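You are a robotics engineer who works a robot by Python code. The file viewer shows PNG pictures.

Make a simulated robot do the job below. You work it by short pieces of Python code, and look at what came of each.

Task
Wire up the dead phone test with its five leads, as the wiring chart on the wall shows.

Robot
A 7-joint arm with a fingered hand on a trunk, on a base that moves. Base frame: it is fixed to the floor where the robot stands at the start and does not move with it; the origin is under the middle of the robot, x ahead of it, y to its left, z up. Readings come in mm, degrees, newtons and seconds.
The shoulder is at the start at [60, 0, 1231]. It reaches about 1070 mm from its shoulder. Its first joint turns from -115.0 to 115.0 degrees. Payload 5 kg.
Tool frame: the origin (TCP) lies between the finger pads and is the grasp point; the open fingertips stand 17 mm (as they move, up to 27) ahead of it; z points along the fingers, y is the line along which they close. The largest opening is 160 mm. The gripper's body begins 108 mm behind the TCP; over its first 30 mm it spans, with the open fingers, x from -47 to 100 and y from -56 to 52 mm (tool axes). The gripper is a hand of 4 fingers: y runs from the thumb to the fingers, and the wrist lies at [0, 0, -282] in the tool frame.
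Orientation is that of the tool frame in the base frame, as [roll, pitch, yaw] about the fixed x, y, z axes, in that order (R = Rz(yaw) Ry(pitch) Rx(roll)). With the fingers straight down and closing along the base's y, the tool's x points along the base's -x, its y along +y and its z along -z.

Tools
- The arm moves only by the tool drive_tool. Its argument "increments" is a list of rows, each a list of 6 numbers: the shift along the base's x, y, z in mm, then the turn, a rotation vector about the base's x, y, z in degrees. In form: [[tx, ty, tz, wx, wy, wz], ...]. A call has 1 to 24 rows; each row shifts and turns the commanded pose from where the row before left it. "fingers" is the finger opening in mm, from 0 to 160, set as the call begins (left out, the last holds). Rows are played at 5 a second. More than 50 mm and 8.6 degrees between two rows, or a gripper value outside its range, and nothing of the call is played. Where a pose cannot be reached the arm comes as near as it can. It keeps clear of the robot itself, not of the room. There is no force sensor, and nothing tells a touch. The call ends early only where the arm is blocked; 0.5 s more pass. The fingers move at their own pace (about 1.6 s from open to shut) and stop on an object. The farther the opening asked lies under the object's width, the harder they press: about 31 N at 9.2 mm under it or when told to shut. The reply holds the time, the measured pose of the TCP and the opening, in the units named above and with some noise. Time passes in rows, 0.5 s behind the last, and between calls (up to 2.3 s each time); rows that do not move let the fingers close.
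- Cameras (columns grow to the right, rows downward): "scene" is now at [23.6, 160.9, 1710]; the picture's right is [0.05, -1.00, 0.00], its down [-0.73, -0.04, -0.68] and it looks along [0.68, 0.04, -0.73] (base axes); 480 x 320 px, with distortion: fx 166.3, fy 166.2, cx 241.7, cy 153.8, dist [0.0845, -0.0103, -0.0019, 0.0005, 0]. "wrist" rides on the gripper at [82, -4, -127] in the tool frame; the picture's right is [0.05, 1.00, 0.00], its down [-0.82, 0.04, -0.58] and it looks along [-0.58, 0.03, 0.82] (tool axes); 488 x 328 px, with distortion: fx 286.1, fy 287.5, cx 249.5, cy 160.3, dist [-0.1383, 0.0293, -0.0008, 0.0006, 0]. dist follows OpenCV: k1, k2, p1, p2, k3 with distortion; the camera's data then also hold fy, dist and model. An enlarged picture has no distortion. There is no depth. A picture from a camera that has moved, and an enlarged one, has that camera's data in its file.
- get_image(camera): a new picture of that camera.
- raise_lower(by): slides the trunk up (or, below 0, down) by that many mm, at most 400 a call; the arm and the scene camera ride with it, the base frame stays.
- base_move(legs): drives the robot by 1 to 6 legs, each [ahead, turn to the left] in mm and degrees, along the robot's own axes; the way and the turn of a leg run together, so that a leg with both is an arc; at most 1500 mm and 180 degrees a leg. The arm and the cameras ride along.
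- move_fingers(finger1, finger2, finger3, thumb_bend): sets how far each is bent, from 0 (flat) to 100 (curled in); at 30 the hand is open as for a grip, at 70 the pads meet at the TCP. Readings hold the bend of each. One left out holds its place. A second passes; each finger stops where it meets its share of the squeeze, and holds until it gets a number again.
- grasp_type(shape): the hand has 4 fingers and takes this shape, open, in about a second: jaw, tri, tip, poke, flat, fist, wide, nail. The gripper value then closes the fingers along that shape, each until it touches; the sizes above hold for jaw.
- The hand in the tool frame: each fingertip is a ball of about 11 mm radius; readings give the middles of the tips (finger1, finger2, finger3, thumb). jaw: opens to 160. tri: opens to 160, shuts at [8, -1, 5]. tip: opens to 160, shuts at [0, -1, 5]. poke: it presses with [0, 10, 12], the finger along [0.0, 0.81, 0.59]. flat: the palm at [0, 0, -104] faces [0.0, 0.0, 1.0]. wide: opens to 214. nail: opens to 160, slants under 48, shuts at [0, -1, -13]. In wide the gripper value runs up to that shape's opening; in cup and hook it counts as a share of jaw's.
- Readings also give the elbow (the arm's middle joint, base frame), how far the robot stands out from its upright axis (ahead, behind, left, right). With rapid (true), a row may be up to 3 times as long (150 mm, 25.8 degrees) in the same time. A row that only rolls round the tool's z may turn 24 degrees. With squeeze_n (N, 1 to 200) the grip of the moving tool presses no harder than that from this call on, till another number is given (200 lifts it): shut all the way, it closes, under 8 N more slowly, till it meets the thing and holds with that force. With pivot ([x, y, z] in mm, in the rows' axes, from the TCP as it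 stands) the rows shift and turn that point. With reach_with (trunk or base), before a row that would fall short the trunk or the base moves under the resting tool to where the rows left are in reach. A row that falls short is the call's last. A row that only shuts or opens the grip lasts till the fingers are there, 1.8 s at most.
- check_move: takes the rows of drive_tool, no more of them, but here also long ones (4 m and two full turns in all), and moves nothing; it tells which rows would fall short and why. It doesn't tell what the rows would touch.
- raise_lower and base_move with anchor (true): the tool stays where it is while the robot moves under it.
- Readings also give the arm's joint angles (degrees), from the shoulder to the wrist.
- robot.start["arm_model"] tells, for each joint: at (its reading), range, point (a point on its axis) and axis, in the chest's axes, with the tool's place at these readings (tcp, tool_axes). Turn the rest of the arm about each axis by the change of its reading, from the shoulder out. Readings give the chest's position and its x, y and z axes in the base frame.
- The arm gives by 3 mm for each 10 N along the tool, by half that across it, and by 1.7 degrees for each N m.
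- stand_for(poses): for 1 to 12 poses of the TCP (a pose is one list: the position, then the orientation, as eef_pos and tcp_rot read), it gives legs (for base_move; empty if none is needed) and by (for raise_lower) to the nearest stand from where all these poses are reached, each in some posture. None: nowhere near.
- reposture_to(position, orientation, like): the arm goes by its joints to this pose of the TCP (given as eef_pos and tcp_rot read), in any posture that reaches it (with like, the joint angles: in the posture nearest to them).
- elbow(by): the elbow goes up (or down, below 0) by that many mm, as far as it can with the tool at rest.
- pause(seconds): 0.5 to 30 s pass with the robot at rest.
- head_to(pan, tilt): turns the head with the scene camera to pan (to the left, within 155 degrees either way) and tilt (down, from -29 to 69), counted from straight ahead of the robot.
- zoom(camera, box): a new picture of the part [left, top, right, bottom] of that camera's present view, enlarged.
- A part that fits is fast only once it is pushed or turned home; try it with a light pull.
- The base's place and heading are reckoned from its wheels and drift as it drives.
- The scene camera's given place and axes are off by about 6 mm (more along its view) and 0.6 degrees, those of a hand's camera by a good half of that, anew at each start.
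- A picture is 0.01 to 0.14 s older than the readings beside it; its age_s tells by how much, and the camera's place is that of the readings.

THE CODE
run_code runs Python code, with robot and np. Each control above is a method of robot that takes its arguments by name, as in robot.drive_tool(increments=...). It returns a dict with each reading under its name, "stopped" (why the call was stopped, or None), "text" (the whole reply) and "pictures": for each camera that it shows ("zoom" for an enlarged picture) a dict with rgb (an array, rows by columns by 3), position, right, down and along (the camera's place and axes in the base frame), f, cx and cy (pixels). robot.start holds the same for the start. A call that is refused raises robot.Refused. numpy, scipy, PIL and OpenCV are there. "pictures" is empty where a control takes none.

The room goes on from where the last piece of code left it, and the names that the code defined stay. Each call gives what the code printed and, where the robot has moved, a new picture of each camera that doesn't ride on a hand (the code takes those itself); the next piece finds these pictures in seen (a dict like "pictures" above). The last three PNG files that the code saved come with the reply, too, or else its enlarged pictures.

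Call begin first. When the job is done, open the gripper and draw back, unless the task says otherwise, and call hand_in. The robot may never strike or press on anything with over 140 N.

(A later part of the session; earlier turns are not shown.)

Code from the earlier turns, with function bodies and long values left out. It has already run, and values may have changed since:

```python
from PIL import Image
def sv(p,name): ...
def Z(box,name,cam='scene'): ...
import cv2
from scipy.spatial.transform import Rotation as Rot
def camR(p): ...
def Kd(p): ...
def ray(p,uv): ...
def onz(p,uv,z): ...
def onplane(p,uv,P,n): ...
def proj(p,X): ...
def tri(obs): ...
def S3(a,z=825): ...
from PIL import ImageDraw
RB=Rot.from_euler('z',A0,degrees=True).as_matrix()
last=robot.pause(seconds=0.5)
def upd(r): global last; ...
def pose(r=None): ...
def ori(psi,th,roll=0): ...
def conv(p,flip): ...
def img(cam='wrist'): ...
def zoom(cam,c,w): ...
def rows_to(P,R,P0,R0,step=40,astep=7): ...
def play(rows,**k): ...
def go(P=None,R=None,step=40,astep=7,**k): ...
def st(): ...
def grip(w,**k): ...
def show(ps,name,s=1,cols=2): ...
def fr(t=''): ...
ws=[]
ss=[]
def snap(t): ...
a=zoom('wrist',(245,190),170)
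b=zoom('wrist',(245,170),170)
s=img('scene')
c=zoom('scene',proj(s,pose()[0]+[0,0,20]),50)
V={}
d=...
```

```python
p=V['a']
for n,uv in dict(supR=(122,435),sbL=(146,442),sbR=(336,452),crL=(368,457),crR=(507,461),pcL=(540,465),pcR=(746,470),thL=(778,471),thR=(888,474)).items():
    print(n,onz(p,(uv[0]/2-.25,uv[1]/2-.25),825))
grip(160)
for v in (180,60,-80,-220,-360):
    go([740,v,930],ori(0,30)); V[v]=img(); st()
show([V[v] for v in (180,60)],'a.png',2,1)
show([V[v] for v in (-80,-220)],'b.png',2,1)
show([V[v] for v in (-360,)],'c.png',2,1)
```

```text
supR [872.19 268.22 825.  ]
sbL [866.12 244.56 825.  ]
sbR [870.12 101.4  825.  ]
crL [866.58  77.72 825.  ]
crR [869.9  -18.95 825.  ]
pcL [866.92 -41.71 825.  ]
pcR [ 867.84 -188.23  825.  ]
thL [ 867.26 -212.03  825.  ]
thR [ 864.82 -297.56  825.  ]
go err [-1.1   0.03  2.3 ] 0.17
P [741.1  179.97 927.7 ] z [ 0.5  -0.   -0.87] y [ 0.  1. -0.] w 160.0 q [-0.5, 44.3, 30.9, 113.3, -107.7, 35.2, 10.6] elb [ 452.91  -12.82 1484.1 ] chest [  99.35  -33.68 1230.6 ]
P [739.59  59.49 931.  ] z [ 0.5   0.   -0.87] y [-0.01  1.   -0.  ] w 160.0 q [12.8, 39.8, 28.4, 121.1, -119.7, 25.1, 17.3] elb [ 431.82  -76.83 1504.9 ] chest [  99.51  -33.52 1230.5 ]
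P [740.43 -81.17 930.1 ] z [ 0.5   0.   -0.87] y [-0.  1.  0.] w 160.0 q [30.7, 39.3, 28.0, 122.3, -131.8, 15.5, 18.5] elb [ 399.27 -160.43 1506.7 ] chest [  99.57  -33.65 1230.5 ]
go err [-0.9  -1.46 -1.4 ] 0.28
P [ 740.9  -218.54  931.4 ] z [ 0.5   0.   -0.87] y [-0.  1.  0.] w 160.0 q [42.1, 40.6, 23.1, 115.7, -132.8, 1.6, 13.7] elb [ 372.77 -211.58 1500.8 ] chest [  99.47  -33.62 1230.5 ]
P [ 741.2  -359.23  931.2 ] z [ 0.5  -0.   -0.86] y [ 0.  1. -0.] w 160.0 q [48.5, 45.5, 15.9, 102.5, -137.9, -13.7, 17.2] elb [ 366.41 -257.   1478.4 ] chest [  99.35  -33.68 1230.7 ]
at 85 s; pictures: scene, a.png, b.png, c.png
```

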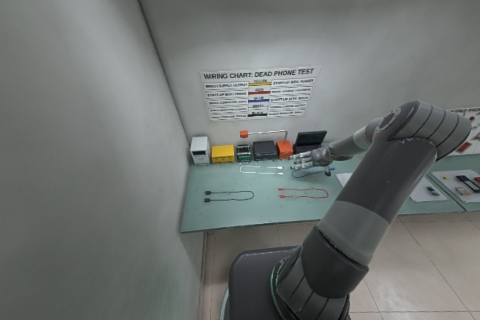

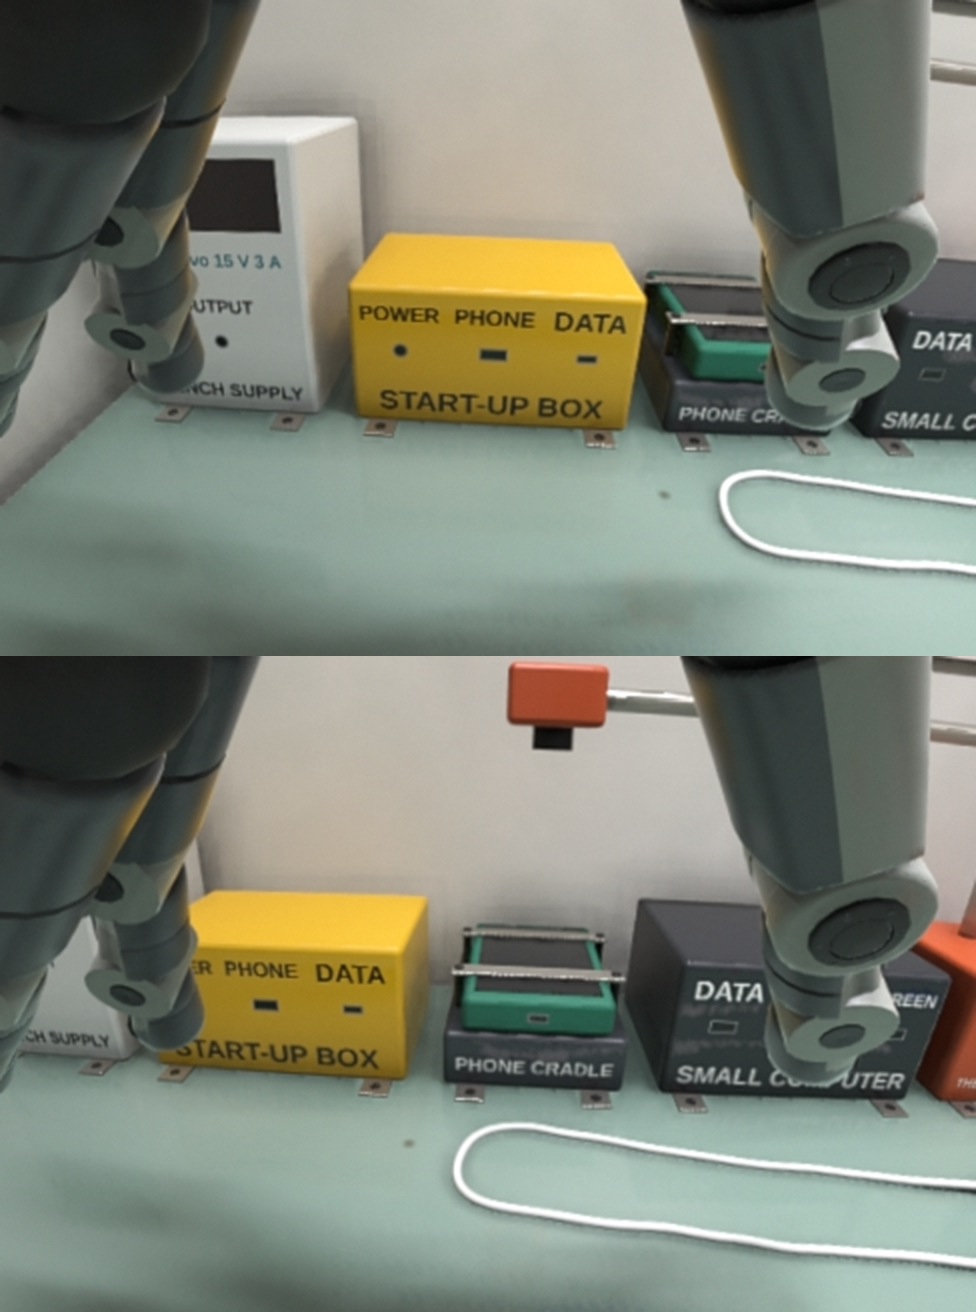

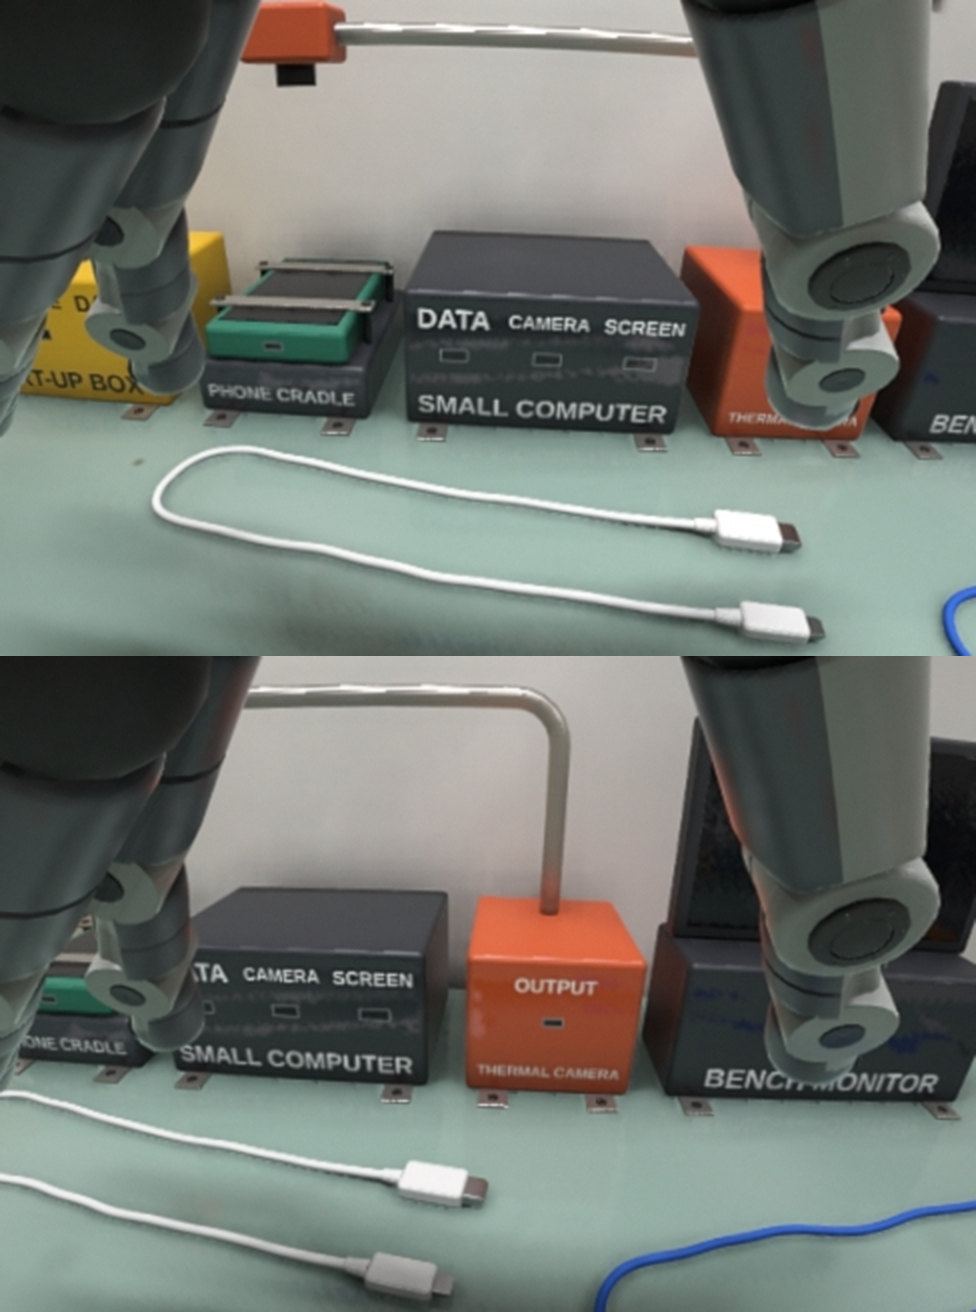

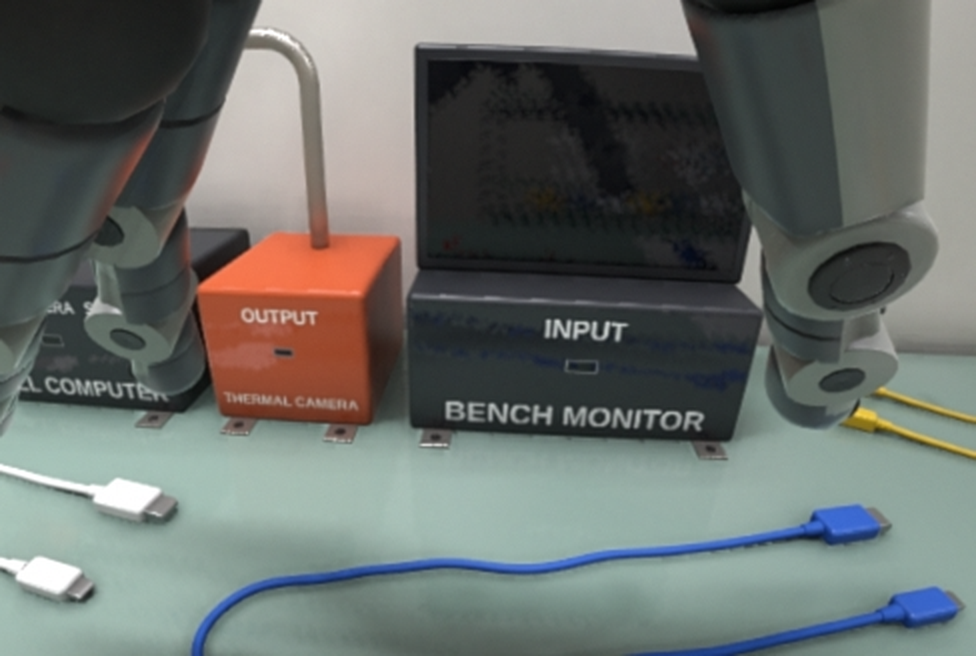

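```python
def h2(x,y): return (x/2-.25,(y%656)/2-.25)
print('sb phone',tri([(V[180],h2(493,355)),(V[60],h2(265,1004)),(V[-80],h2(44,335))]))
print('sb data',tri([(V[180],h2(587,359)),(V[60],h2(353,1009)),(V['a'],h2(293,401))]))
print('cradle',tri([(V[60],h2(538,1018)),(V[-80],h2(273,346)),(V['a'],h2(435,409)),(V[-220],h2(48,999))]))
print('pc data',tri([(V[60],h2(723,1026)),(V[-80],h2(454,355)),(V[180],h2(932,374))]))
print('pc cam',tri([(V[-220],h2(286,1010)),(V[-80],h2(547,359))]))
print('pc scr',tri([(V[-220],h2(375,1014)),(V[-80],h2(639,364))]))
print('th',tri([(V[-220],h2(553,1023)),(V[-360],h2(283,352)),(V['a'],h2(851,425))]))
print('sup',tri([(V[180],h2(222,341)),(V['a'],h2(46,385))]))
print('pow',tri([(V[180],h2(400,350)),(V['a'],h2(163,393))]))
print('screw',tri([(V[60],h2(595,1098)),(V[-80],h2(339,425)),(V[180],h2(812,444))]))
print('spot',tri([(V[60],h2(408,1143)),(V[-80],h2(138,462)),(V[180],h2(664,495))]))
print('sb top FR',tri([(V[60],h2(412,953)),(V[180],h2(645,298))]))
print('pc top FL',tri([(V[60],h2(678,962)),(V[-80],h2(405,290))]))
print('th top',tri([(V[-220],h2(467,955)),(V[-360],h2(199,290))]))
print('sup top',onplane(V[180],h2(292,140),[868,0,0],[1,0,0]))
print('mon',onplane(V[-360],h2(581,366),[868,0,0],[1,0,0]),onplane(V[-360],h2(410,295),[868,0,0],[1,0,0]))
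print('wall',onz(V[180],h2(2,503),825),onz(V[180],h2(130,390),825))
zs=[zoom('wrist',h2(581,366),60),zoom('wrist',h2(283,352),60),zoom('wrist',h2(850,522),80),zoom('wrist',h2(920,605),80),zoom('wrist',h2(130,500),80),zoom('wrist',h2(50,578),80)]
show(zs,'a.png',1,3)
```

```text
sb phone (array([872.58, 174.22, 864.83]), [1.55, 2.09, 1.12])
sb data (array([865.96, 125.82, 868.07]), [1.38, 1.24, 0.28])
cradle (array([869.99,  29.98, 865.01]), [0.6, 0.98, 0.92, 0.16])
pc data (array([867.98, -67.77, 866.56]), [0.94, 0.26, 1.09])
pc cam (array([ 867.95, -115.76,  866.38]), [0.03, 0.03])
pc scr (array([ 867.83, -163.41,  866.11]), [0.33, 0.33])
th (array([ 866.64, -254.83,  865.67]), [0.59, 0.14, 0.49])
sup (array([863.98, 313.34, 870.61]), [0.96, 0.96])
pow (array([865.67, 220.22, 869.3 ]), [0.89, 0.89])
screw (array([862.36,  -5.07, 823.21]), [1.71, 0.51, 1.38])
spot (array([820.15,  89.99, 821.38]), [1.54, 0.51, 1.14])
sb top FR (array([882.15,  96.59, 895.11]), [2.24, 2.24])
pc top FL (array([879.93, -41.35, 895.78]), [0.49, 0.49])
th top (array([ 872.98, -210.21,  897.48]), [1.29, 1.29])
sup top [868.   267.58 971.29]
mon [ 868.   -409.58  864.45] [ 868.   -322.26  899.33]
wall [781.72 394.56 825.  ] [885.37 391.12 825.  ]
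at 85 s; pictures: a.png
```

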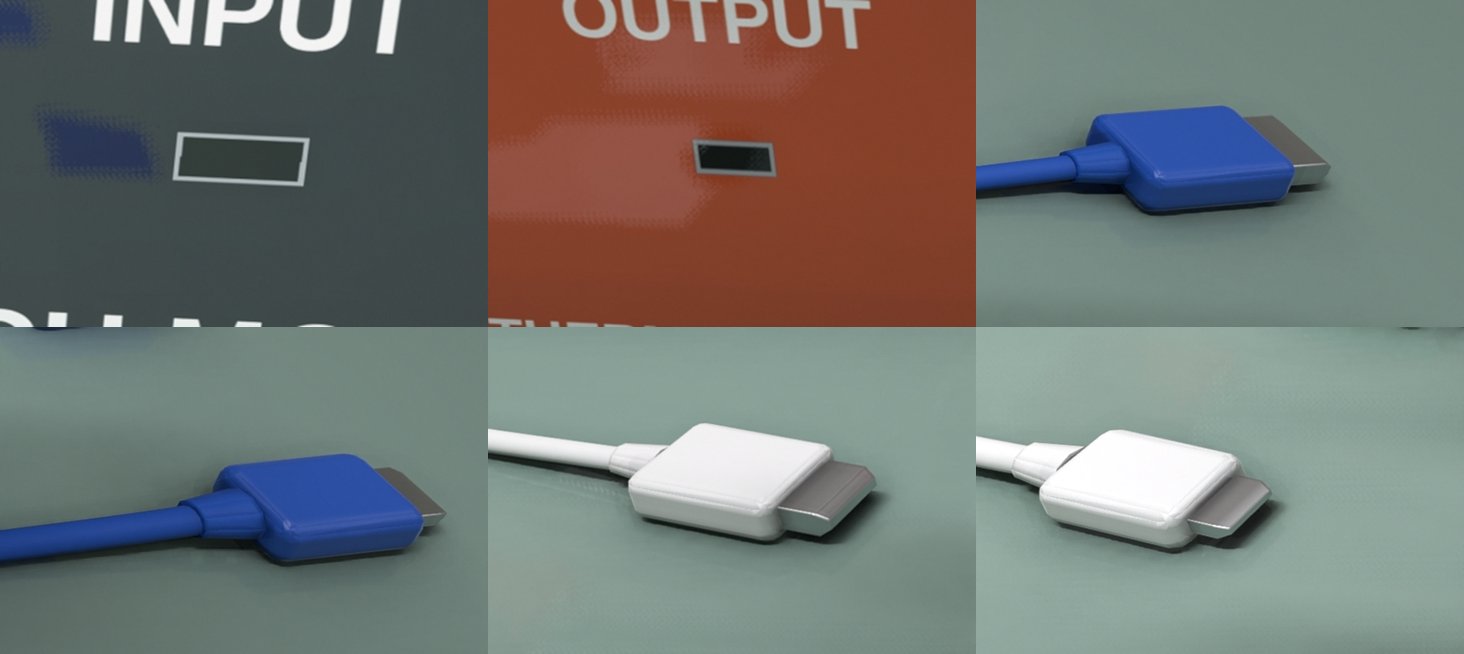

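```python
def rect(p,O,ex,ey,w,h,s=12,grid=5,lab=True):
    # view of plane through O; picture right=ex, up=ey; w,h in mm
    O=np.array(O,float);ex=np.array(ex,float);ey=np.array(ey,float)
    W,H=int(w*s),int(h*s)
    a=(np.arange(W)-W/2)/s; b=-(np.arange(H)-H/2)/s
    X=O+a[None,:,None]*ex+b[:,None,None]*ey
    c=(X-p['position'])@camR(p); x=c[...,0]/c[...,2]; y=c[...,1]/c[...,2]
    K,d=Kd(p); r2=x*x+y*y; k=1+d[0]*r2+d[1]*r2*r2
    xd=x*k+2*d[2]*x*y+d[3]*(r2+2*x*x); yd=y*k+d[2]*(r2+2*y*y)+2*d[3]*x*y
    o=cv2.remap(p['rgb'],(K[0,0]*xd+K[0,2]).astype(np.float32),(K[1,1]*yd+K[1,2]).astype(np.float32),cv2.INTER_CUBIC)
    im=Image.fromarray(o); dr=ImageDraw.Draw(im,'RGBA')
    if grid:
        for g in np.arange(-(w//2//grid)*grid,w/2,grid):
            dr.line([(W/2+g*s,0),(W/2+g*s,H)],fill=(255,255,0,130 if g==0 else 50)); 
            if lab: dr.text((W/2+g*s+2,0),'%g'%g,fill=(255,0,255,255))
        for g in np.arange(-(h//2//grid)*grid,h/2,grid):
            dr.line([(0,H/2-g*s),(W,H/2-g*s)],fill=(255,255,0,130 if g==0 else 50)); 
            if lab: dr.text((0,H/2-g*s),'%g'%g,fill=(255,0,255,255))
    return np.array(im)
def zat(X,mm,cam='wrist',p=None):
    p=p or img(cam); uv=proj(p,X); dep=(np.array(X)-p['position'])@p['along']
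    return zoom(cam,uv,max(30,mm*p['f']/dep))
ZT=824.
o=[]
for z,uv in zip(zs[2:],[(215,145),(345,160),(245,135),(165,140)]):
    c=onz(z,uv,ZT+8); print(c); o.append(rect(z,c,[0,-1,0],[1,0,0],60,40))
show(o,'a.png',1,2)
o=[]
for z,uv in zip(zs[:2],[(241,159),(246,158)]):
    c=onplane(z,uv,[868,0,0],[1,0,0]); print(c); o.append(rect(z,c,[0,-1,0],[0,0,1],24,14,30,2))
show(o,'b.png',1,2)
```

```text
[ 793.73 -523.53  832.  ]
[ 748.78 -536.69  832.  ]
[ 788.74 -204.4   832.  ]
[ 741.86 -198.53  832.  ]
[ 868.   -409.38  864.51]
[ 868.   -253.7   865.13]
at 85 s; pictures: a.png, b.png
```

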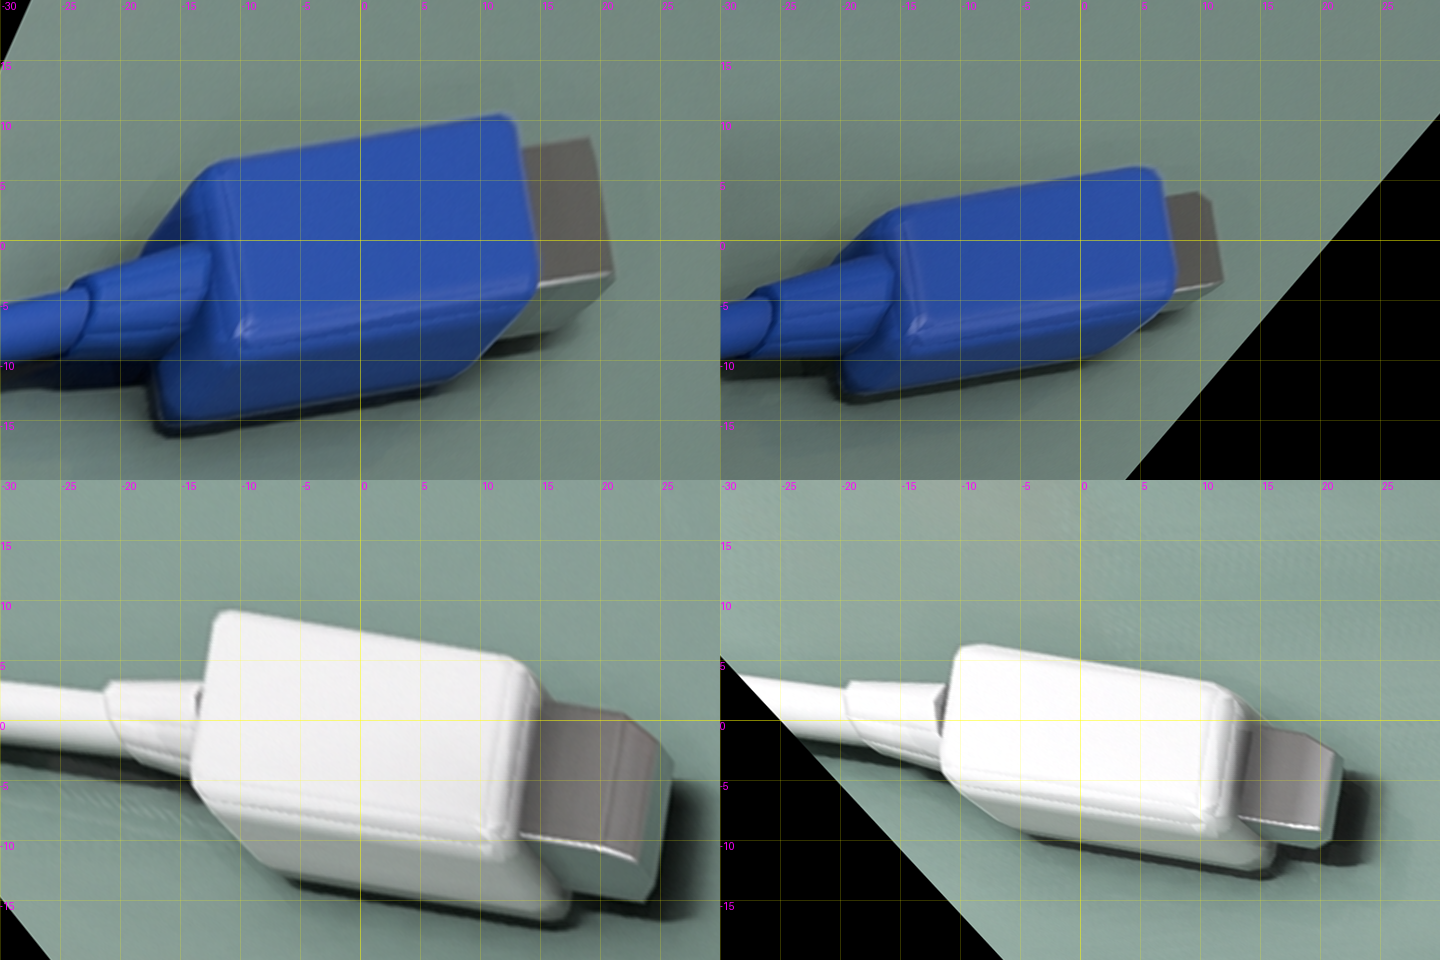

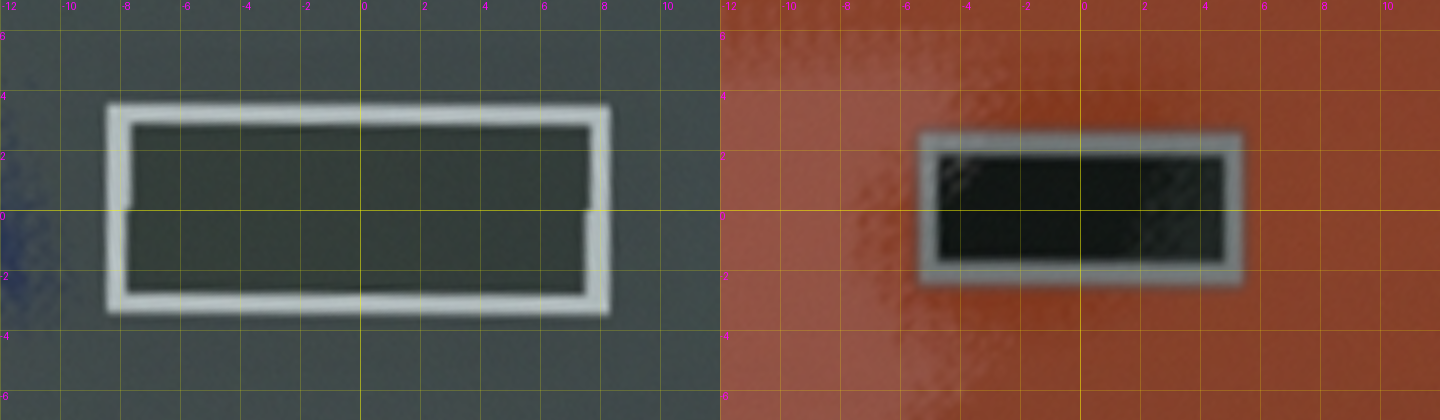

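```python
go([700,-200,1000],ori(0,30))
r=upd(robot.raise_lower(by=-280,anchor=True)); st(); print(r['stands out'])
upd(robot.head_to(pan=-12,tilt=35))
go([720,170,950],ori(0,30)); st()
p=img(); 
zs=[zat([868,v,866],50,p=p) for v in (315,221,173,125,30)]
show([p]+zs,'a.png',1,3)
```

```text
go err [2.53 0.51 0.5 ] 0.33
P [ 697.47 -202.09 1001.1 ] z [ 0.5  -0.   -0.86] y [ 0.  1. -0.] w 160.0 q [22.5, 0.9, 0.2, 108.4, -150.8, -50.7, 71.9] elb [ 200.14  -49.08 1335.1 ] chest [ 99.13 -31.5  950.8 ]
[634.0, 302.0, 345.0, 345.0]
P [719.79 169.15 951.1 ] z [ 0.5  -0.   -0.87] y [ 0.  1. -0.] w 160.0 q [96.1, -18.1, 112.4, 107.2, -158.7, -43.5, 116.3] elb [ 212.07   93.86 1313.6 ] chest [ 99.09 -31.59 951.  ]
at 96 s; pictures: scene, a.png
```

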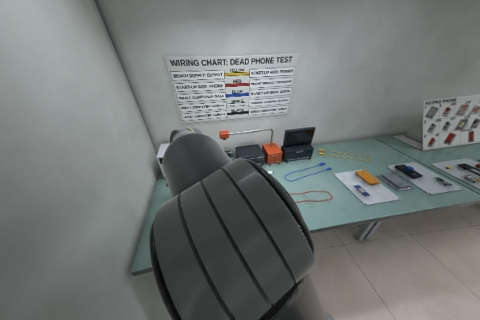

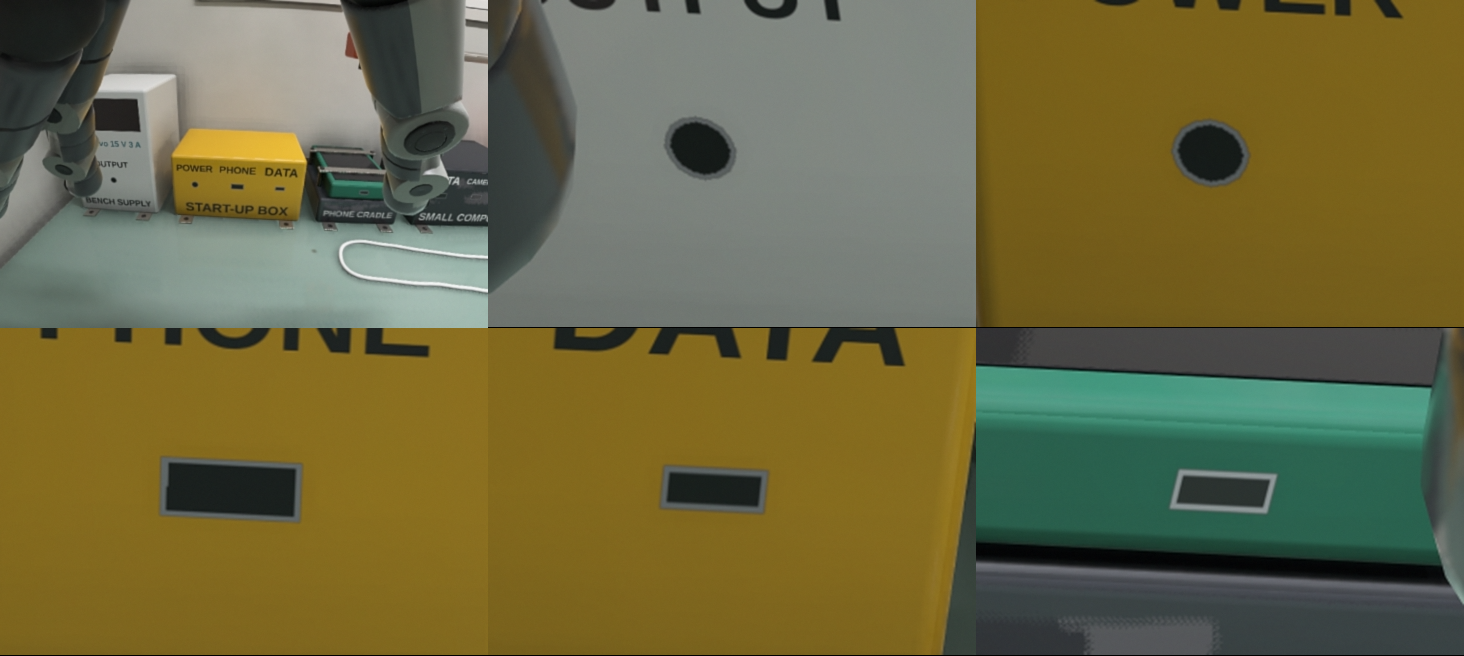

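```python
go([720,-200,980],ori(0,30)); st()
r=upd(robot.raise_lower(by=170,anchor=True)); st()
from scipy import ndimage as ndi
SOCK={'sup':315,'pow':221,'sbP':173,'sbD':125,'cr':30,'pcD':-68,'pcC':-116,'pcS':-163,'th':-254,'mon':-409.5}
SX={k:np.array([868,v,866.]) for k,v in SOCK.items()}
def findsock(z,X):
    s=20; im=rect(z,X,[0,-1,0],[0,0,1],30,20,s,0).astype(float)
    bg=np.median(im.reshape(-1,3),0)
    ch=im/(im.sum(2,keepdims=True)+1e-6); cb=bg/bg.sum()
    d=np.linalg.norm(ch-cb,axis=2); m=d>0.5*np.percentile(d,98.5)
    m=ndi.binary_fill_holes(ndi.binary_opening(m,iterations=2)); L,n=ndi.label(m)
    if n==0: return None
    a=ndi.sum(m,L,range(1,n+1)); k=int(np.argmax(a))+1; ys,xs=np.nonzero(L==k)
    if xs.min()==0 or ys.min()==0 or xs.max()==m.shape[1]-1 or ys.max()==m.shape[0]-1: return None
    Y=np.array(X)+[0,-(xs.mean()-m.shape[1]/2)/s,-(ys.mean()-m.shape[0]/2)/s]
    return proj(z,Y),Y,((xs.max()-xs.min()+1)/s,(ys.max()-ys.min()+1)/s)
CAL=[]
def calshot(names):
    p=img()
    for n in names:
        uv=proj(p,SX[n])
        if not(110<uv[0]<375 and 20<uv[1]<310): continue
        z=zat(SX[n],45,p=p); f=findsock(z,SX[n])
        if f: CAL.append((n,z,f[0])); print('  ',n,f[1],f[2])
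for P,o in [([760,160,930],(0,30)),([780,140,900],(0,35)),([740,60,920],(25,35)),([760,0,940],(40,25)),([730,200,930],(-25,30)),([780,150,1010],(0,5)),([770,130,900],(0,45)),([760,130,940],(0,30,15)),([760,170,940],(0,30,-15)),([680,150,1000],(0,20))]:
    go(P,ori(*o)); upd(robot.pause(seconds=0.5)); print(P,o,last['joint angles']); calshot(['pow','sbP','sbD'])
```

```text
go err [  0.26 -81.35   6.6 ] 0.14
P [ 719.74 -118.65  973.4 ] z [ 0.5   0.   -0.87] y [-0.  1.  0.] w 160.0 q [112.5, -17.6, 89.8, 111.6, -126.5, -52.2, 62.2] elb [ 242.13   56.88 1320.5 ] chest [ 99.19 -31.31 950.3 ]
P [ 718.7  -119.25  972.5 ] z [ 0.5   0.   -0.87] y [-0.  1.  0.] w 160.0 q [112.3, -17.7, 89.8, 112.3, -126.2, -51.5, 61.6] elb [ 242.32   55.87 1323.2 ] chest [ 99.03 -32.73 954.8 ]
go err [ 7.58 39.75 -7.4 ] 0.33
[760, 160, 930] (0, 30) [111.9, -18.1, 122.1, 107.1, -156.0, -39.5, 106.0]
   pow [868.   222.49 867.03] (np.float64(8.0), np.float64(7.85))
   sbP [868.   174.98 866.7 ] (np.float64(14.5), np.float64(6.95))
   sbD [868.   127.4  866.45] (np.float64(10.85), np.float64(5.25))
go err [ 26.12  20.76 -35.3 ] 4.4
[780, 140, 900] (0, 35) [112.3, -17.8, 123.1, 107.5, -157.5, -38.4, 106.8]
   pow [868.   222.34 867.14] (np.float64(8.0), np.float64(7.8))
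   sbP [868.   174.85 866.84] (np.float64(14.5), np.float64(6.95))
   sbD [868.   127.32 866.61] (np.float64(10.8), np.float64(5.25))
go err [ 2.06  0.38 -0.2 ] 0.39
[740, 60, 920] (25, 35) [112.9, -17.1, 108.4, 117.4, -111.9, -41.6, 34.5]
   pow [868.   221.55 866.33] (np.float64(7.95), np.float64(7.8))
   sbP [868.   174.21 866.15] (np.float64(14.55), np.float64(6.95))
   sbD [868.   126.65 866.02] (np.float64(10.85), np.float64(5.2))
go err [ 22.06 -59.62  19.8 ] 18.22
[760, 0, 940] (40, 25) [112.9, -17.1, 108.4, 117.4, -111.9, -41.6, 34.5]
   pow [868.   221.48 866.38] (np.float64(8.0), np.float64(7.8))
   sbP [868.   174.13 866.19] (np.float64(14.5), np.float64(7.0))
   sbD [868.   126.57 866.05] (np.float64(10.85), np.float64(5.25))
go err [-4.04 58.04  3.5 ] 21.24
[730, 200, 930] (-25, 30) [103.4, -18.0, 118.5, 110.7, -163.5, -35.6, 118.5]
   pow [868.   221.55 866.04] (np.float64(8.0), np.float64(7.85))
   sbP [868.   174.13 865.65] (np.float64(14.55), np.float64(7.05))
   sbD [868.   126.44 865.26] (np.float64(10.9), np.float64(5.25))
go err [39.86  6.17 68.2 ] 22.8
[780, 150, 1010] (0, 5) [112.1, -17.7, 126.0, 104.7, -160.2, -44.8, 118.3]
   pow [868.   222.82 867.14] (np.float64(8.0), np.float64(7.8))
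   sbP [868.   175.31 866.89] (np.float64(14.5), np.float64(6.9))
   sbD [868.   127.8  866.78] (np.float64(10.85), np.float64(5.2))
go err [ 14.46  -4.7  -23.2 ] 9.02
[770, 130, 900] (0, 45) [108.9, -17.4, 123.1, 112.6, -165.0, -26.7, 111.2]
   pow [868.   223.32 866.58] (np.float64(8.0), np.float64(7.85))
   sbP [868.   175.78 866.42] (np.float64(14.55), np.float64(7.0))
   sbD [868.   128.1  866.22] (np.float64(10.85), np.float64(5.2))
go err [ 3.32 -2.42  6.7 ] 4.16
[760, 130, 940] (0, 30, 15) [112.5, -17.6, 119.2, 110.5, -134.0, -35.9, 88.1]
   pow [868.   222.6  866.97] (np.float64(8.05), np.float64(7.8))
   sbP [868.   175.1  866.73] (np.float64(14.55), np.float64(7.0))
   sbD [868.   127.49 866.49] (np.float64(10.85), np.float64(5.2))
go err [ 3.92 31.47  3.1 ] 19.66
[760, 170, 940] (0, 30, -15) [111.6, -18.0, 122.3, 107.9, -149.8, -36.8, 101.9]
   pow [868.   222.53 865.84] (np.float64(8.0), np.float64(7.8))
   sbP [868.   174.95 865.64] (np.float64(14.55), np.float64(6.95))
   sbD [868.   127.25 865.5 ] (np.float64(10.85), np.float64(5.2))
[680, 150, 1000] (0, 20) [93.1, -14.7, 106.9, 100.9, -152.0, -65.3, 120.0]
   pow [868.   221.74 868.32] (np.float64(8.0), np.float64(7.8))
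   sbP [868.   174.23 868.05] (np.float64(14.55), np.float64(7.0))
   sbD [868.   126.56 867.78] (np.float64(10.85), np.float64(5.2))
at 114 s; pictures: scene, 209_zoom.png, 210_zoom.png, 211_zoom.png
```

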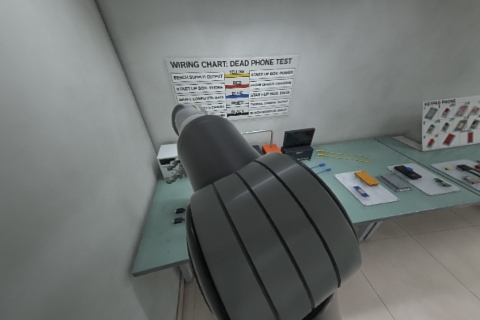

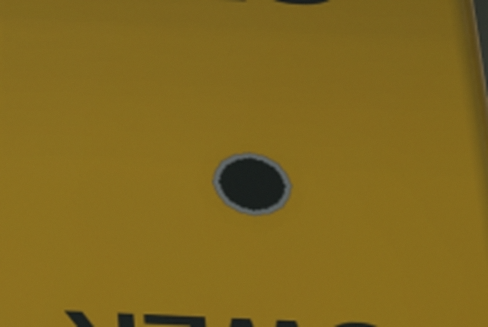

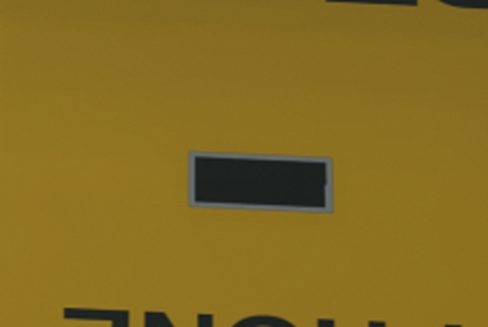

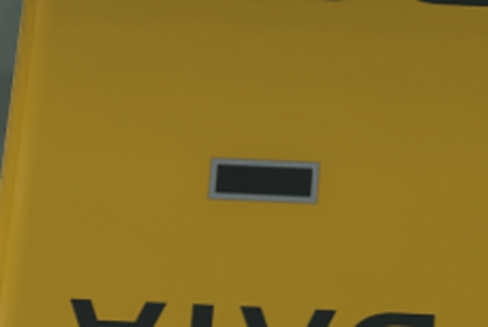

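```python
AM=robot.start['arm_model']
AP=np.array(AM['point']);AX=np.array(AM['axis']);AX/=np.linalg.norm(AX,axis=1)[:,None];AQ=np.array(AM['at']);AR=np.array(AM['range'])
def chest(r=None):
    r=r or last
    return RB.T@np.array(r['chest position']),RB.T@np.array(r['chest axes']).T
def fk(q,ch=None,full=False):
    R=np.eye(3);t=np.zeros(3);pts=[]
    for i in range(7):
        pts.append(R@AP[i]+t)
        Ri=Rot.from_rotvec(AX[i]*np.radians(q[i]-AQ[i])).as_matrix()
        t=R@(AP[i]-Ri@AP[i])+t; R=R@Ri
    C,CR=ch or chest()
    P=C+CR@(R@np.array(AM['tcp'])+t); RR=CR@R@np.array(AM['tool_axes']).T
    return (P,RR,[C+CR@x for x in pts]) if full else (P,RR)
print(fk(last['joint angles']),pose())
from scipy.optimize import least_squares
def ik(P,R,q0,ch=None,w=0.02):
    q0=np.clip(np.array(q0,float),AR[:,0]+3.1,AR[:,1]-3.1)
    def f(q):
        p,r=fk(q,ch); return np.r_[p-P,Rot.from_matrix(r@R.T).as_rotvec(degrees=True)*3,w*(q-q0)]
    s=least_squares(f,q0,bounds=(AR[:,0]+3,AR[:,1]-3))
    return s.x,np.linalg.norm(s.fun[:6])
class Short(Exception): pass
def go(P=None,R=None,step=40,astep=7,tol=6,**k):
    P0,R0=pose()
    if P is None: P=P0
    if R is None: R=R0
    r=play(rows_to(P,R,P0,R0,step,astep),**k)
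    P1,R1=pose(); e=np.array(P)-P1; ea=np.degrees(Rot.from_matrix(R@R1.T).magnitude())
    if np.linalg.norm(e)>tol or ea>2.5 or r.get('stopped'):
        print(r['text']); raise Short('err %s %.1f'%(e,ea))
    return r
def rpy(R): return [float(x) for x in Rot.from_matrix(RB@R).as_euler('xyz',degrees=True)]
def repost(P,R,like):
    return upd(robot.reposture_to(position=[float(x) for x in RB@np.array(P,float)],orientation=rpy(R),like=[float(x) for x in like]))
C,CR=chest()
for zc in (1100,1170,1230):
    ch=(np.array([C[0],C[1],zc]),CR); print(zc)
    for P,o in [([845,315,875],(0,35)),([845,100,875],(0,35)),([845,-409,875],(0,35)),([600,-160,836],(90,35)),([620,270,836],(90,35)),([780,-530,836],(-90,35)),([900,-600,836],(90,35)),([620,0,836],(0,35))]:
        for q0 in ([30,40,20,115,-130,0,20],):
            q,e=ik(np.array(P,float),ori(*o),q0,ch); print(P,o,q.round(0),round(e,1),fk(q,ch,True)[2][3].round())
```

```text
(array([ 681.25,  151.32, 1002.11]), array([[-0.94,  0.  ,  0.34],
       [ 0.  ,  1.  , -0.  ],
       [-0.34, -0.  , -0.94]])) (array([ 680.08,  150.84, 1001.5 ]), array([[-0.94,  0.  ,  0.34],
       [ 0.  ,  1.  , -0.  ],
       [-0.34,  0.  , -0.94]]))
1100
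[845, 315, 875] (0, 35) [-10.  53.  37.  85. -94.  50. -16.] 0.0 [ 478.   44. 1308.]
[845, 100, 875] (0, 35) [ 11.  42.  33. 104. -95.  30. -11.] 0.0 [ 440.  -68. 1367.]
[845, -409, 875] (0, 35) [  39.   49.    6.   81. -136.  -30.   31.] 0.0 [ 406. -233. 1325.]
[600, -160, 836] (90, 35) [  53.   43.   26.  107. -148.  -63.  -26.] 0.0 [ 344. -256. 1360.]
[620, 270, 836] (90, 35) [  14.   43.   38.  115. -148.  -25.   -3.] 0.0 [ 442.  -83. 1363.]
[780, -530, 836] (-90, 35) [ 41.  63.  24.  63. -85.  66. -10.] 0.0 [ 443. -258. 1242.]
[900, -600, 836] (90, 35) [  45.   85.    8.   12. -137.  -82.  -18.] 134.9 [ 435. -308. 1092.]
[620, 0, 836] (0, 35) [  32.   28.   41.  144. -145.   32.   36.] 8.3 [ 351. -125. 1426.]
1170
[845, 315, 875] (0, 35) [-13.  59.  32.  84. -99.  46.  -7.] 0.0 [ 494.   62. 1343.]
[845, 100, 875] (0, 35) [   3.   47.   22.  104. -109.   24.    9.] 0.0 [ 468.  -37. 1407.]
[845, -409, 875] (0, 35) [  41.   56.    9.   80. -134.  -24.   23.] 0.0 [ 418. -256. 1356.]
[600, -160, 836] (90, 35) [  53.   51.   24.  105. -152.  -55.  -30.] 0.0 [ 368. -282. 1384.]
[620, 270, 836] (90, 35) [  14.   53.   37.  114. -152.  -18.   -9.] 0.0 [ 482.  -90. 1379.]
[780, -530, 836] (-90, 35) [ 40.  70.  23.  61. -88.  62.  -5.] 0.0 [ 457. -264. 1269.]
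[900, -600, 836] (90, 35) [  45.   90.    7.   12. -139.  -76.  -22.] 137.2 [ 435. -305. 1131.]
[620, 0, 836] (0, 35) [  42.   52.   48.  144. -161.   57.   22.] 0.2 [ 417. -230. 1386.]
1230
[845, 315, 875] (0, 35) [ -15.   64.   28.   82. -104.   43.   -0.] 0.0 [ 505.   79. 1367.]
[845, 100, 875] (0, 35) [   2.   54.   21.  101. -124.   26.   21.] 0.0 [ 495.  -34. 1426.]
[845, -409, 875] (0, 35) [  43.   62.   12.   78. -134.  -19.   17.] 0.0 [ 427. -276. 1375.]
[600, -160, 836] (90, 35) [  52.   59.   23.  102. -155.  -50.  -33.] 0.0 [ 387. -300. 1399.]
[620, 270, 836] (90, 35) [  13.   61.   36.  111. -156.  -13.  -13.] 0.0 [ 510.  -95. 1387.]
[780, -530, 836] (-90, 35) [ 39.  77.  23.  57. -90.  60.  -2.] 0.0 [ 467. -265. 1285.]
[900, -600, 836] (90, 35) [  44.   94.    6.   12. -140.  -71.  -26.] 141.7 [ 434. -301. 1164.]
[620, 0, 836] (0, 35) [  42.   64.   47.  138. -161.   61.   13.] 12.5 [ 443. -257. 1374.]
at 114 s; pictures: none, as the robot has not moved
```

```python
r=upd(robot.raise_lower(by=180)); st()
P=np.array([700,50,1060.]);R=ori(0,30)
q,e=ik(P,R,[20,35,35,115,-110,20,10]); print(q,e)
r=repost(P,R,q); st()
c=robot.check_move(increments=rows_to([760,160,930],ori(0,30),*pose())); print(c.keys()); print(c['text'])
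c=robot.check_move(increments=rows_to([1400,160,930],ori(0,30),*pose())); print(c)
```

```text
P [ 680.46  150.09 1179.9 ] z [ 0.34 -0.   -0.94] y [0. 1. 0.] w 160.0 q [92.9, -14.4, 106.9, 100.9, -152.3, -65.5, 120.4] elb [ 198.17   71.71 1509.2 ] chest [  98.34  -33.56 1136.9 ]
[ 59.95  27.81  85.11 122.92 -76.51  47.02 -38.87] 0.026666658347899285
P [ 699.85   49.32 1060.4 ] z [ 0.5  -0.   -0.87] y [ 0.  1. -0.] w 160.0 q [59.5, 25.7, 83.6, 123.0, -73.9, 45.0, -39.5] elb [ 280.94 -164.8  1487.3 ] chest [  98.46  -33.18 1137.1 ]
dict_keys(['stopped', 'text', 'every row is in reach', 'fingertips at the last pose, as now bent (base frame)', 'pictures'])
every row is in reach
fingertips at the last pose, as now bent (base frame): [[599.0, 500.0, 928.0], [645.0, 480.0, 924.0], [648.0, 517.0, 958.0], [702.0, 305.0, 926.0]]
{'stopped': None, 'text': 'would fall short: row 10, 11, 12, 13, 14, 15, 16, 17, 18, 19 (row 10: the arm is stretched; short by 4.0 mm and 0.0 degrees; no clear posture reaches the last pose from here; it does with the base 450.0 mm ahead and 0.0 to the left; with reach_with the robot looks for a place from which the rows are in reach)\nfingertips at the last pose, as now bent (base frame): [[1206.0, 703.0, 927.0], [1252.0, 683.0, 923.0], [1255.0, 719.0, 957.0], [1309.0, 508.0, 925.0]]', 'would fall short': 'row 10, 11, 12, 13, 14, 15, 16, 17, 18, 19 (row 10: the arm is stretched; short by 4.0 mm and 0.0 degrees; no clear posture reaches the last pose from here; it does with the base 450.0 mm ahead and 0.0 to the left; with reach_with the robot looks for a place from which the rows are in reach)', 'fingertips at the last pose, as now bent (base frame)': [[1206.0, 703.0, 927.0], [1252.0, 683.0, 923.0], [1255.0, 719.0, 957.0], [1309.0, 508.0, 925.0]], 'pictures':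 {}}
at 123 s; pictures: scene
```

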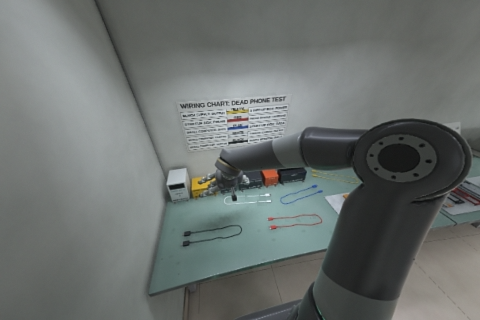

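```python
def chk(rows):
    n=len(rows)
    if n>24:
        k=int(np.ceil(n/24)); rows=[list(np.sum(rows[i:i+k],0)) for i in range(0,n,k)]
    c=robot.check_move(increments=[[float(x) for x in r] for r in rows])
    return c.get('would fall short')
def go(P=None,R=None,step=40,astep=7,tol=6,**k):
    P0,R0=pose()
    if P is None: P=P0
    if R is None: R=R0
    rows=rows_to(P,R,P0,R0,step,astep)
    c=chk(rows)
    if c: raise Short(c)
    r=play(rows,**k)
    P1,R1=pose(); e=np.array(P)-P1; ea=np.degrees(Rot.from_matrix(R@R1.T).magnitude())
    if np.linalg.norm(e)>tol or ea>2.5 or r.get('stopped'):
        print(r['text']); raise Short('err %s %.1f'%(e,ea))
    return r
CAL=[]
for P,o in [([760,160,930],(0,30)),([790,140,900],(0,35)),([760,80,920],(25,35)),([760,20,940],(45,25)),([740,200,930],(-15,30)),([780,150,1010],(0,5)),([790,150,880],(0,45)),([760,130,940],(0,30,20)),([760,170,940],(0,30,-20)),([700,150,1000],(0,20))]:
    try: go(P,ori(*o))
    except Short as e: print('short',e); continue
    upd(robot.pause(seconds=0.5)); print(P,o,last['joint angles']); calshot(['pow','sbP','sbD'])
```

```text
[760, 160, 930] (0, 30) [20.4, 43.9, 55.7, 112.1, -101.0, 49.1, -13.8]
   pow [868.   222.34 866.84] (np.float64(8.0), np.float64(7.85))
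   sbP [868.   174.85 866.64] (np.float64(14.55), np.float64(6.95))
   sbD [868.   127.2  866.44] (np.float64(10.85), np.float64(5.2))
[790, 140, 900] (0, 35) [19.8, 47.4, 50.9, 112.3, -115.2, 46.7, -3.0]
   pow [868.   222.94 865.93] (np.float64(8.05), np.float64(7.85))
   sbP [868.   175.3  865.85] (np.float64(14.6), np.float64(6.95))
   sbD [868.   127.48 865.7 ] (np.float64(10.9), np.float64(5.15))
[760, 80, 920] (25, 35) [39.5, 40.8, 53.9, 120.7, -102.0, 18.3, -30.0]
   pow [868.   220.93 866.68] (np.float64(8.0), np.float64(7.8))
   sbP [868.   173.78 866.38] (np.float64(14.4), np.float64(6.9))
   sbD [868.   126.52 866.16] (np.float64(10.8), np.float64(5.15))
[760, 20, 940] (45, 25) [53.0, 53.7, 69.6, 108.3, -67.0, 45.0, -107.7]
   pow [868.   217.8  869.26] (np.float64(7.85), np.float64(7.7))
   sbP [868.   171.23 868.8 ] (np.float64(14.25), np.float64(6.95))
   sbD [868.   124.48 868.36] (np.float64(10.65), np.float64(5.2))
[740, 200, 930] (-15, 30) [1.6, 38.4, 42.0, 109.0, -92.2, 53.4, 0.5]
   pow [868.   223.28 867.42] (np.float64(8.05), np.float64(7.85))
   sbP [868.   175.53 867.31] (np.float64(14.65), np.float64(6.95))
   sbD [868.   127.63 867.26] (np.float64(10.9), np.float64(5.2))
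[780, 150, 1010] (0, 5) [14.8, 45.9, 52.1, 80.9, -62.9, 79.9, -71.1]
   pow [868.   221.01 869.64] (np.float64(7.9), np.float64(7.75))
   sbP [868.   173.8  869.16] (np.float64(14.45), np.float64(7.05))
   sbD [868.   126.34 868.52] (np.float64(10.8), np.float64(5.3))
[790, 150, 880] (0, 45) [4.0, 43.1, 32.0, 117.4, -139.2, 43.7, 30.8]
   pow [868.   223.84 864.72] (np.float64(8.05), np.float64(7.9))
   sbP [868.   176.08 864.6 ] (np.float64(14.65), np.float64(6.95))
   sbD [868.   128.2  864.53] (np.float64(10.9), np.float64(5.2))
[760, 130, 940] (0, 30, 20) [1.1, 26.7, 13.2, 118.6, -104.5, -7.8, 35.0]
   pow [868.   222.99 863.76] (np.float64(8.05), np.float64(7.85))
   sbP [868.   175.25 863.47] (np.float64(14.55), np.float64(7.05))
   sbD [868.   127.39 863.24] (np.float64(10.95), np.float64(5.25))
[760, 170, 940] (0, 30, -20) [-77.0, 54.5, -62.5, 103.7, -140.9, -33.5, 103.4]
   pow [868.   224.11 866.67] (np.float64(8.05), np.float64(7.8))
   sbP [868.   176.5  866.58] (np.float64(14.55), np.float64(6.95))
   sbD [868.   128.75 866.5 ] (np.float64(10.85), np.float64(5.15))
[700, 150, 1000] (0, 20) [-71.4, 30.6, -59.9, 112.7, -134.3, -41.2, 94.2]
   pow [868.   222.49 865.26] (np.float64(8.05), np.float64(7.9))
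   sbP [868.   174.71 864.97] (np.float64(14.65), np.float64(7.05))
   sbD [868.   126.78 864.66] (np.float64(10.9), np.float64(5.3))
at 143 s; pictures: scene, 285_zoom.png, 286_zoom.png, 287_zoom.png
```

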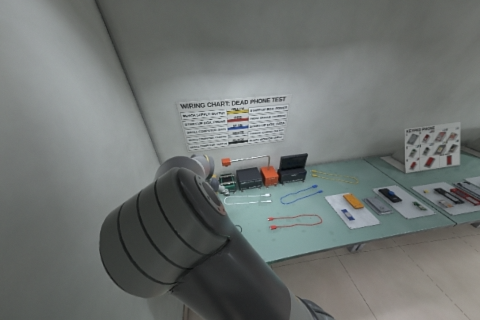

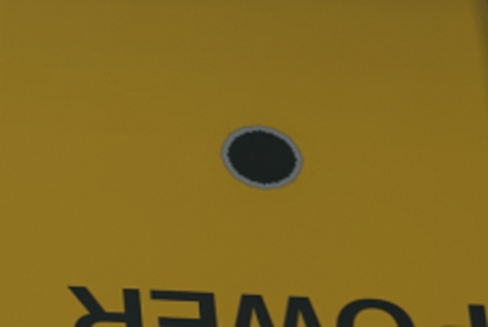

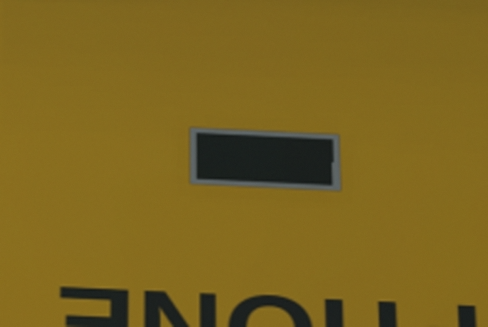

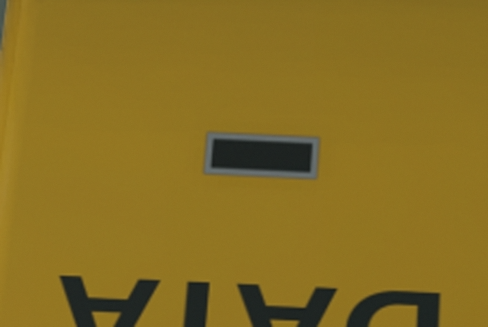

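```python
st(); print(last['stands out'], fk([-77.0, 54.5, -62.5, 103.7, -140.9, -33.5, 103.4],None,True)[2][3])
def fix(z,x):
    q=dict(z); Rc=camR(z); q['position']=z['position']+Rc@x[:3]; R2=Rc@Rot.from_rotvec(np.radians(x[3:6])).as_matrix()
    q['right'],q['down'],q['along']=R2.T; return q
names=['pow','sbP','sbD']
def res(x):
    o=[]
    for n,z,uv in CAL:
        X=x[6+3*names.index(n):][:3]; q=fix(z,x); c=(X-q['position'])@camR(q)
        o+=list((proj(q,X)-uv)*c[2]/q['f'])
    return np.r_[o,x[:3]/3*0.5,x[3:6]/0.35*0.5]
x0=np.r_[np.zeros(6),np.concatenate([SX[n] for n in names])]
s=least_squares(res,x0); print(s.x); print(s.fun[:-6].reshape(-1,6)); print(np.sqrt(np.diag(np.linalg.inv(s.jac.T@s.jac)))*0.5)
z=CAL[0][1]; P,R=z['pose']; print(R.T@(z['position']-P), R.T@camR(z))
HE=s.x[:6]
```

```text
P [ 700.89  150.67 1001.3 ] z [ 0.34 -0.   -0.94] y [ 0.  1. -0.] w 160.0 q [-71.4, 30.6, -59.9, 112.7, -134.3, -41.2, 94.2] elb [ 259.12  158.3  1463.4 ] chest [  99.76  -33.08 1138.8 ]
[638.0, 302.0, 345.0, 345.0] [ 269.11  275.34 1348.6 ]
[ -1.74   2.26   5.59   0.13  -0.33   0.53 870.24 225.86 864.01 869.97 178.56 863.46 869.67 131.23 862.95]
[[-0.39  0.51 -0.26  0.52 -0.13  0.52]
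 [-0.49  0.03 -0.43  0.14 -0.38  0.17]
 [ 0.15  0.22  0.09  0.15  0.07  0.14]
 [ 0.17  0.28  0.11  0.13  0.   -0.02]
 [-0.    1.36  0.02  1.48  0.05  1.63]
 [-0.77  0.75 -0.81  0.59 -0.94  0.35]
 [ 0.28 -0.81  0.34 -0.76  0.5  -0.7 ]
 [ 0.57 -0.88  0.49 -0.94  0.46 -0.96]
 [ 0.27 -0.3   0.33 -0.14  0.4   0.02]
 [ 0.26 -1.06  0.09 -1.13 -0.1  -1.21]]
[0.83 0.84 1.85 0.12 0.13 0.26 0.64 0.77 0.64 0.58 0.6  0.58 0.54 0.53 0.58]
[  81.21   -5.57 -126.97] [[-0.05  0.81 -0.58]
 [-1.   -0.04  0.03]
 [ 0.    0.58  0.82]]
at 143 s; pictures: none, as the robot has not moved
```

```python
HE=np.array([-1.7,2.2,4.5,0.13,-0.33,0.5])
_conv0=conv
def conv(p,flip):
    q=_conv0(p,flip)
    return fix(q,HE) if flip else q
go([700,0,1060],ori(0,20)); st()
P=np.array([620,-100,1040.]);R=ori(45,30)
q,e=ik(P,R,[50,40,40,115,-110,0,-30]); print(q,e)
r=repost(P,R,q); st()
go([590,-200,920],ori(90,35)); st()
grip(30); upd(robot.pause(seconds=0.5)); fr()
p=img(); show(p,'a.png',2)
```

```text
P [ 698.93   -0.65 1058.3 ] z [ 0.34 -0.   -0.94] y [ 0.  1. -0.] w 160.0 q [-63.0, 19.3, -67.3, 115.6, -139.2, -45.7, 82.0] elb [ 255.69   77.66 1496.3 ] chest [  99.66  -31.78 1137.6 ]
[  55.62    7.05   32.64  126.15 -130.04  -49.63    7.67] 0.017944395328429785
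P [ 620.15 -100.59 1040.  ] z [ 0.35  0.35 -0.87] y [-0.71  0.71  0.  ] w 160.0 q [48.5, 6.6, 25.4, 126.2, -128.7, -50.0, 7.2] elb [ 223.56  -83.85 1518.2 ] chest [  99.66  -32.1  1137.9 ]
P [ 589.47 -197.88  921.3 ] z [ 0.    0.58 -0.82] y [-1. -0. -0.] w 160.0 q [56.3, 38.7, 24.7, 104.1, -144.6, -72.6, -23.8] elb [ 320.11 -250.13 1417.3 ] chest [  99.22  -33.43 1138.2 ]
 tip 30.6 [[30.1, 124.0, -15.5], [0.4, 25.4, 6.2], [-30.1, 123.9, -15.3], [0.1, -27.5, 3.9]] [2.0, 63.0, 2.0, 62.0]
at 157 s; pictures: scene, a.png
```

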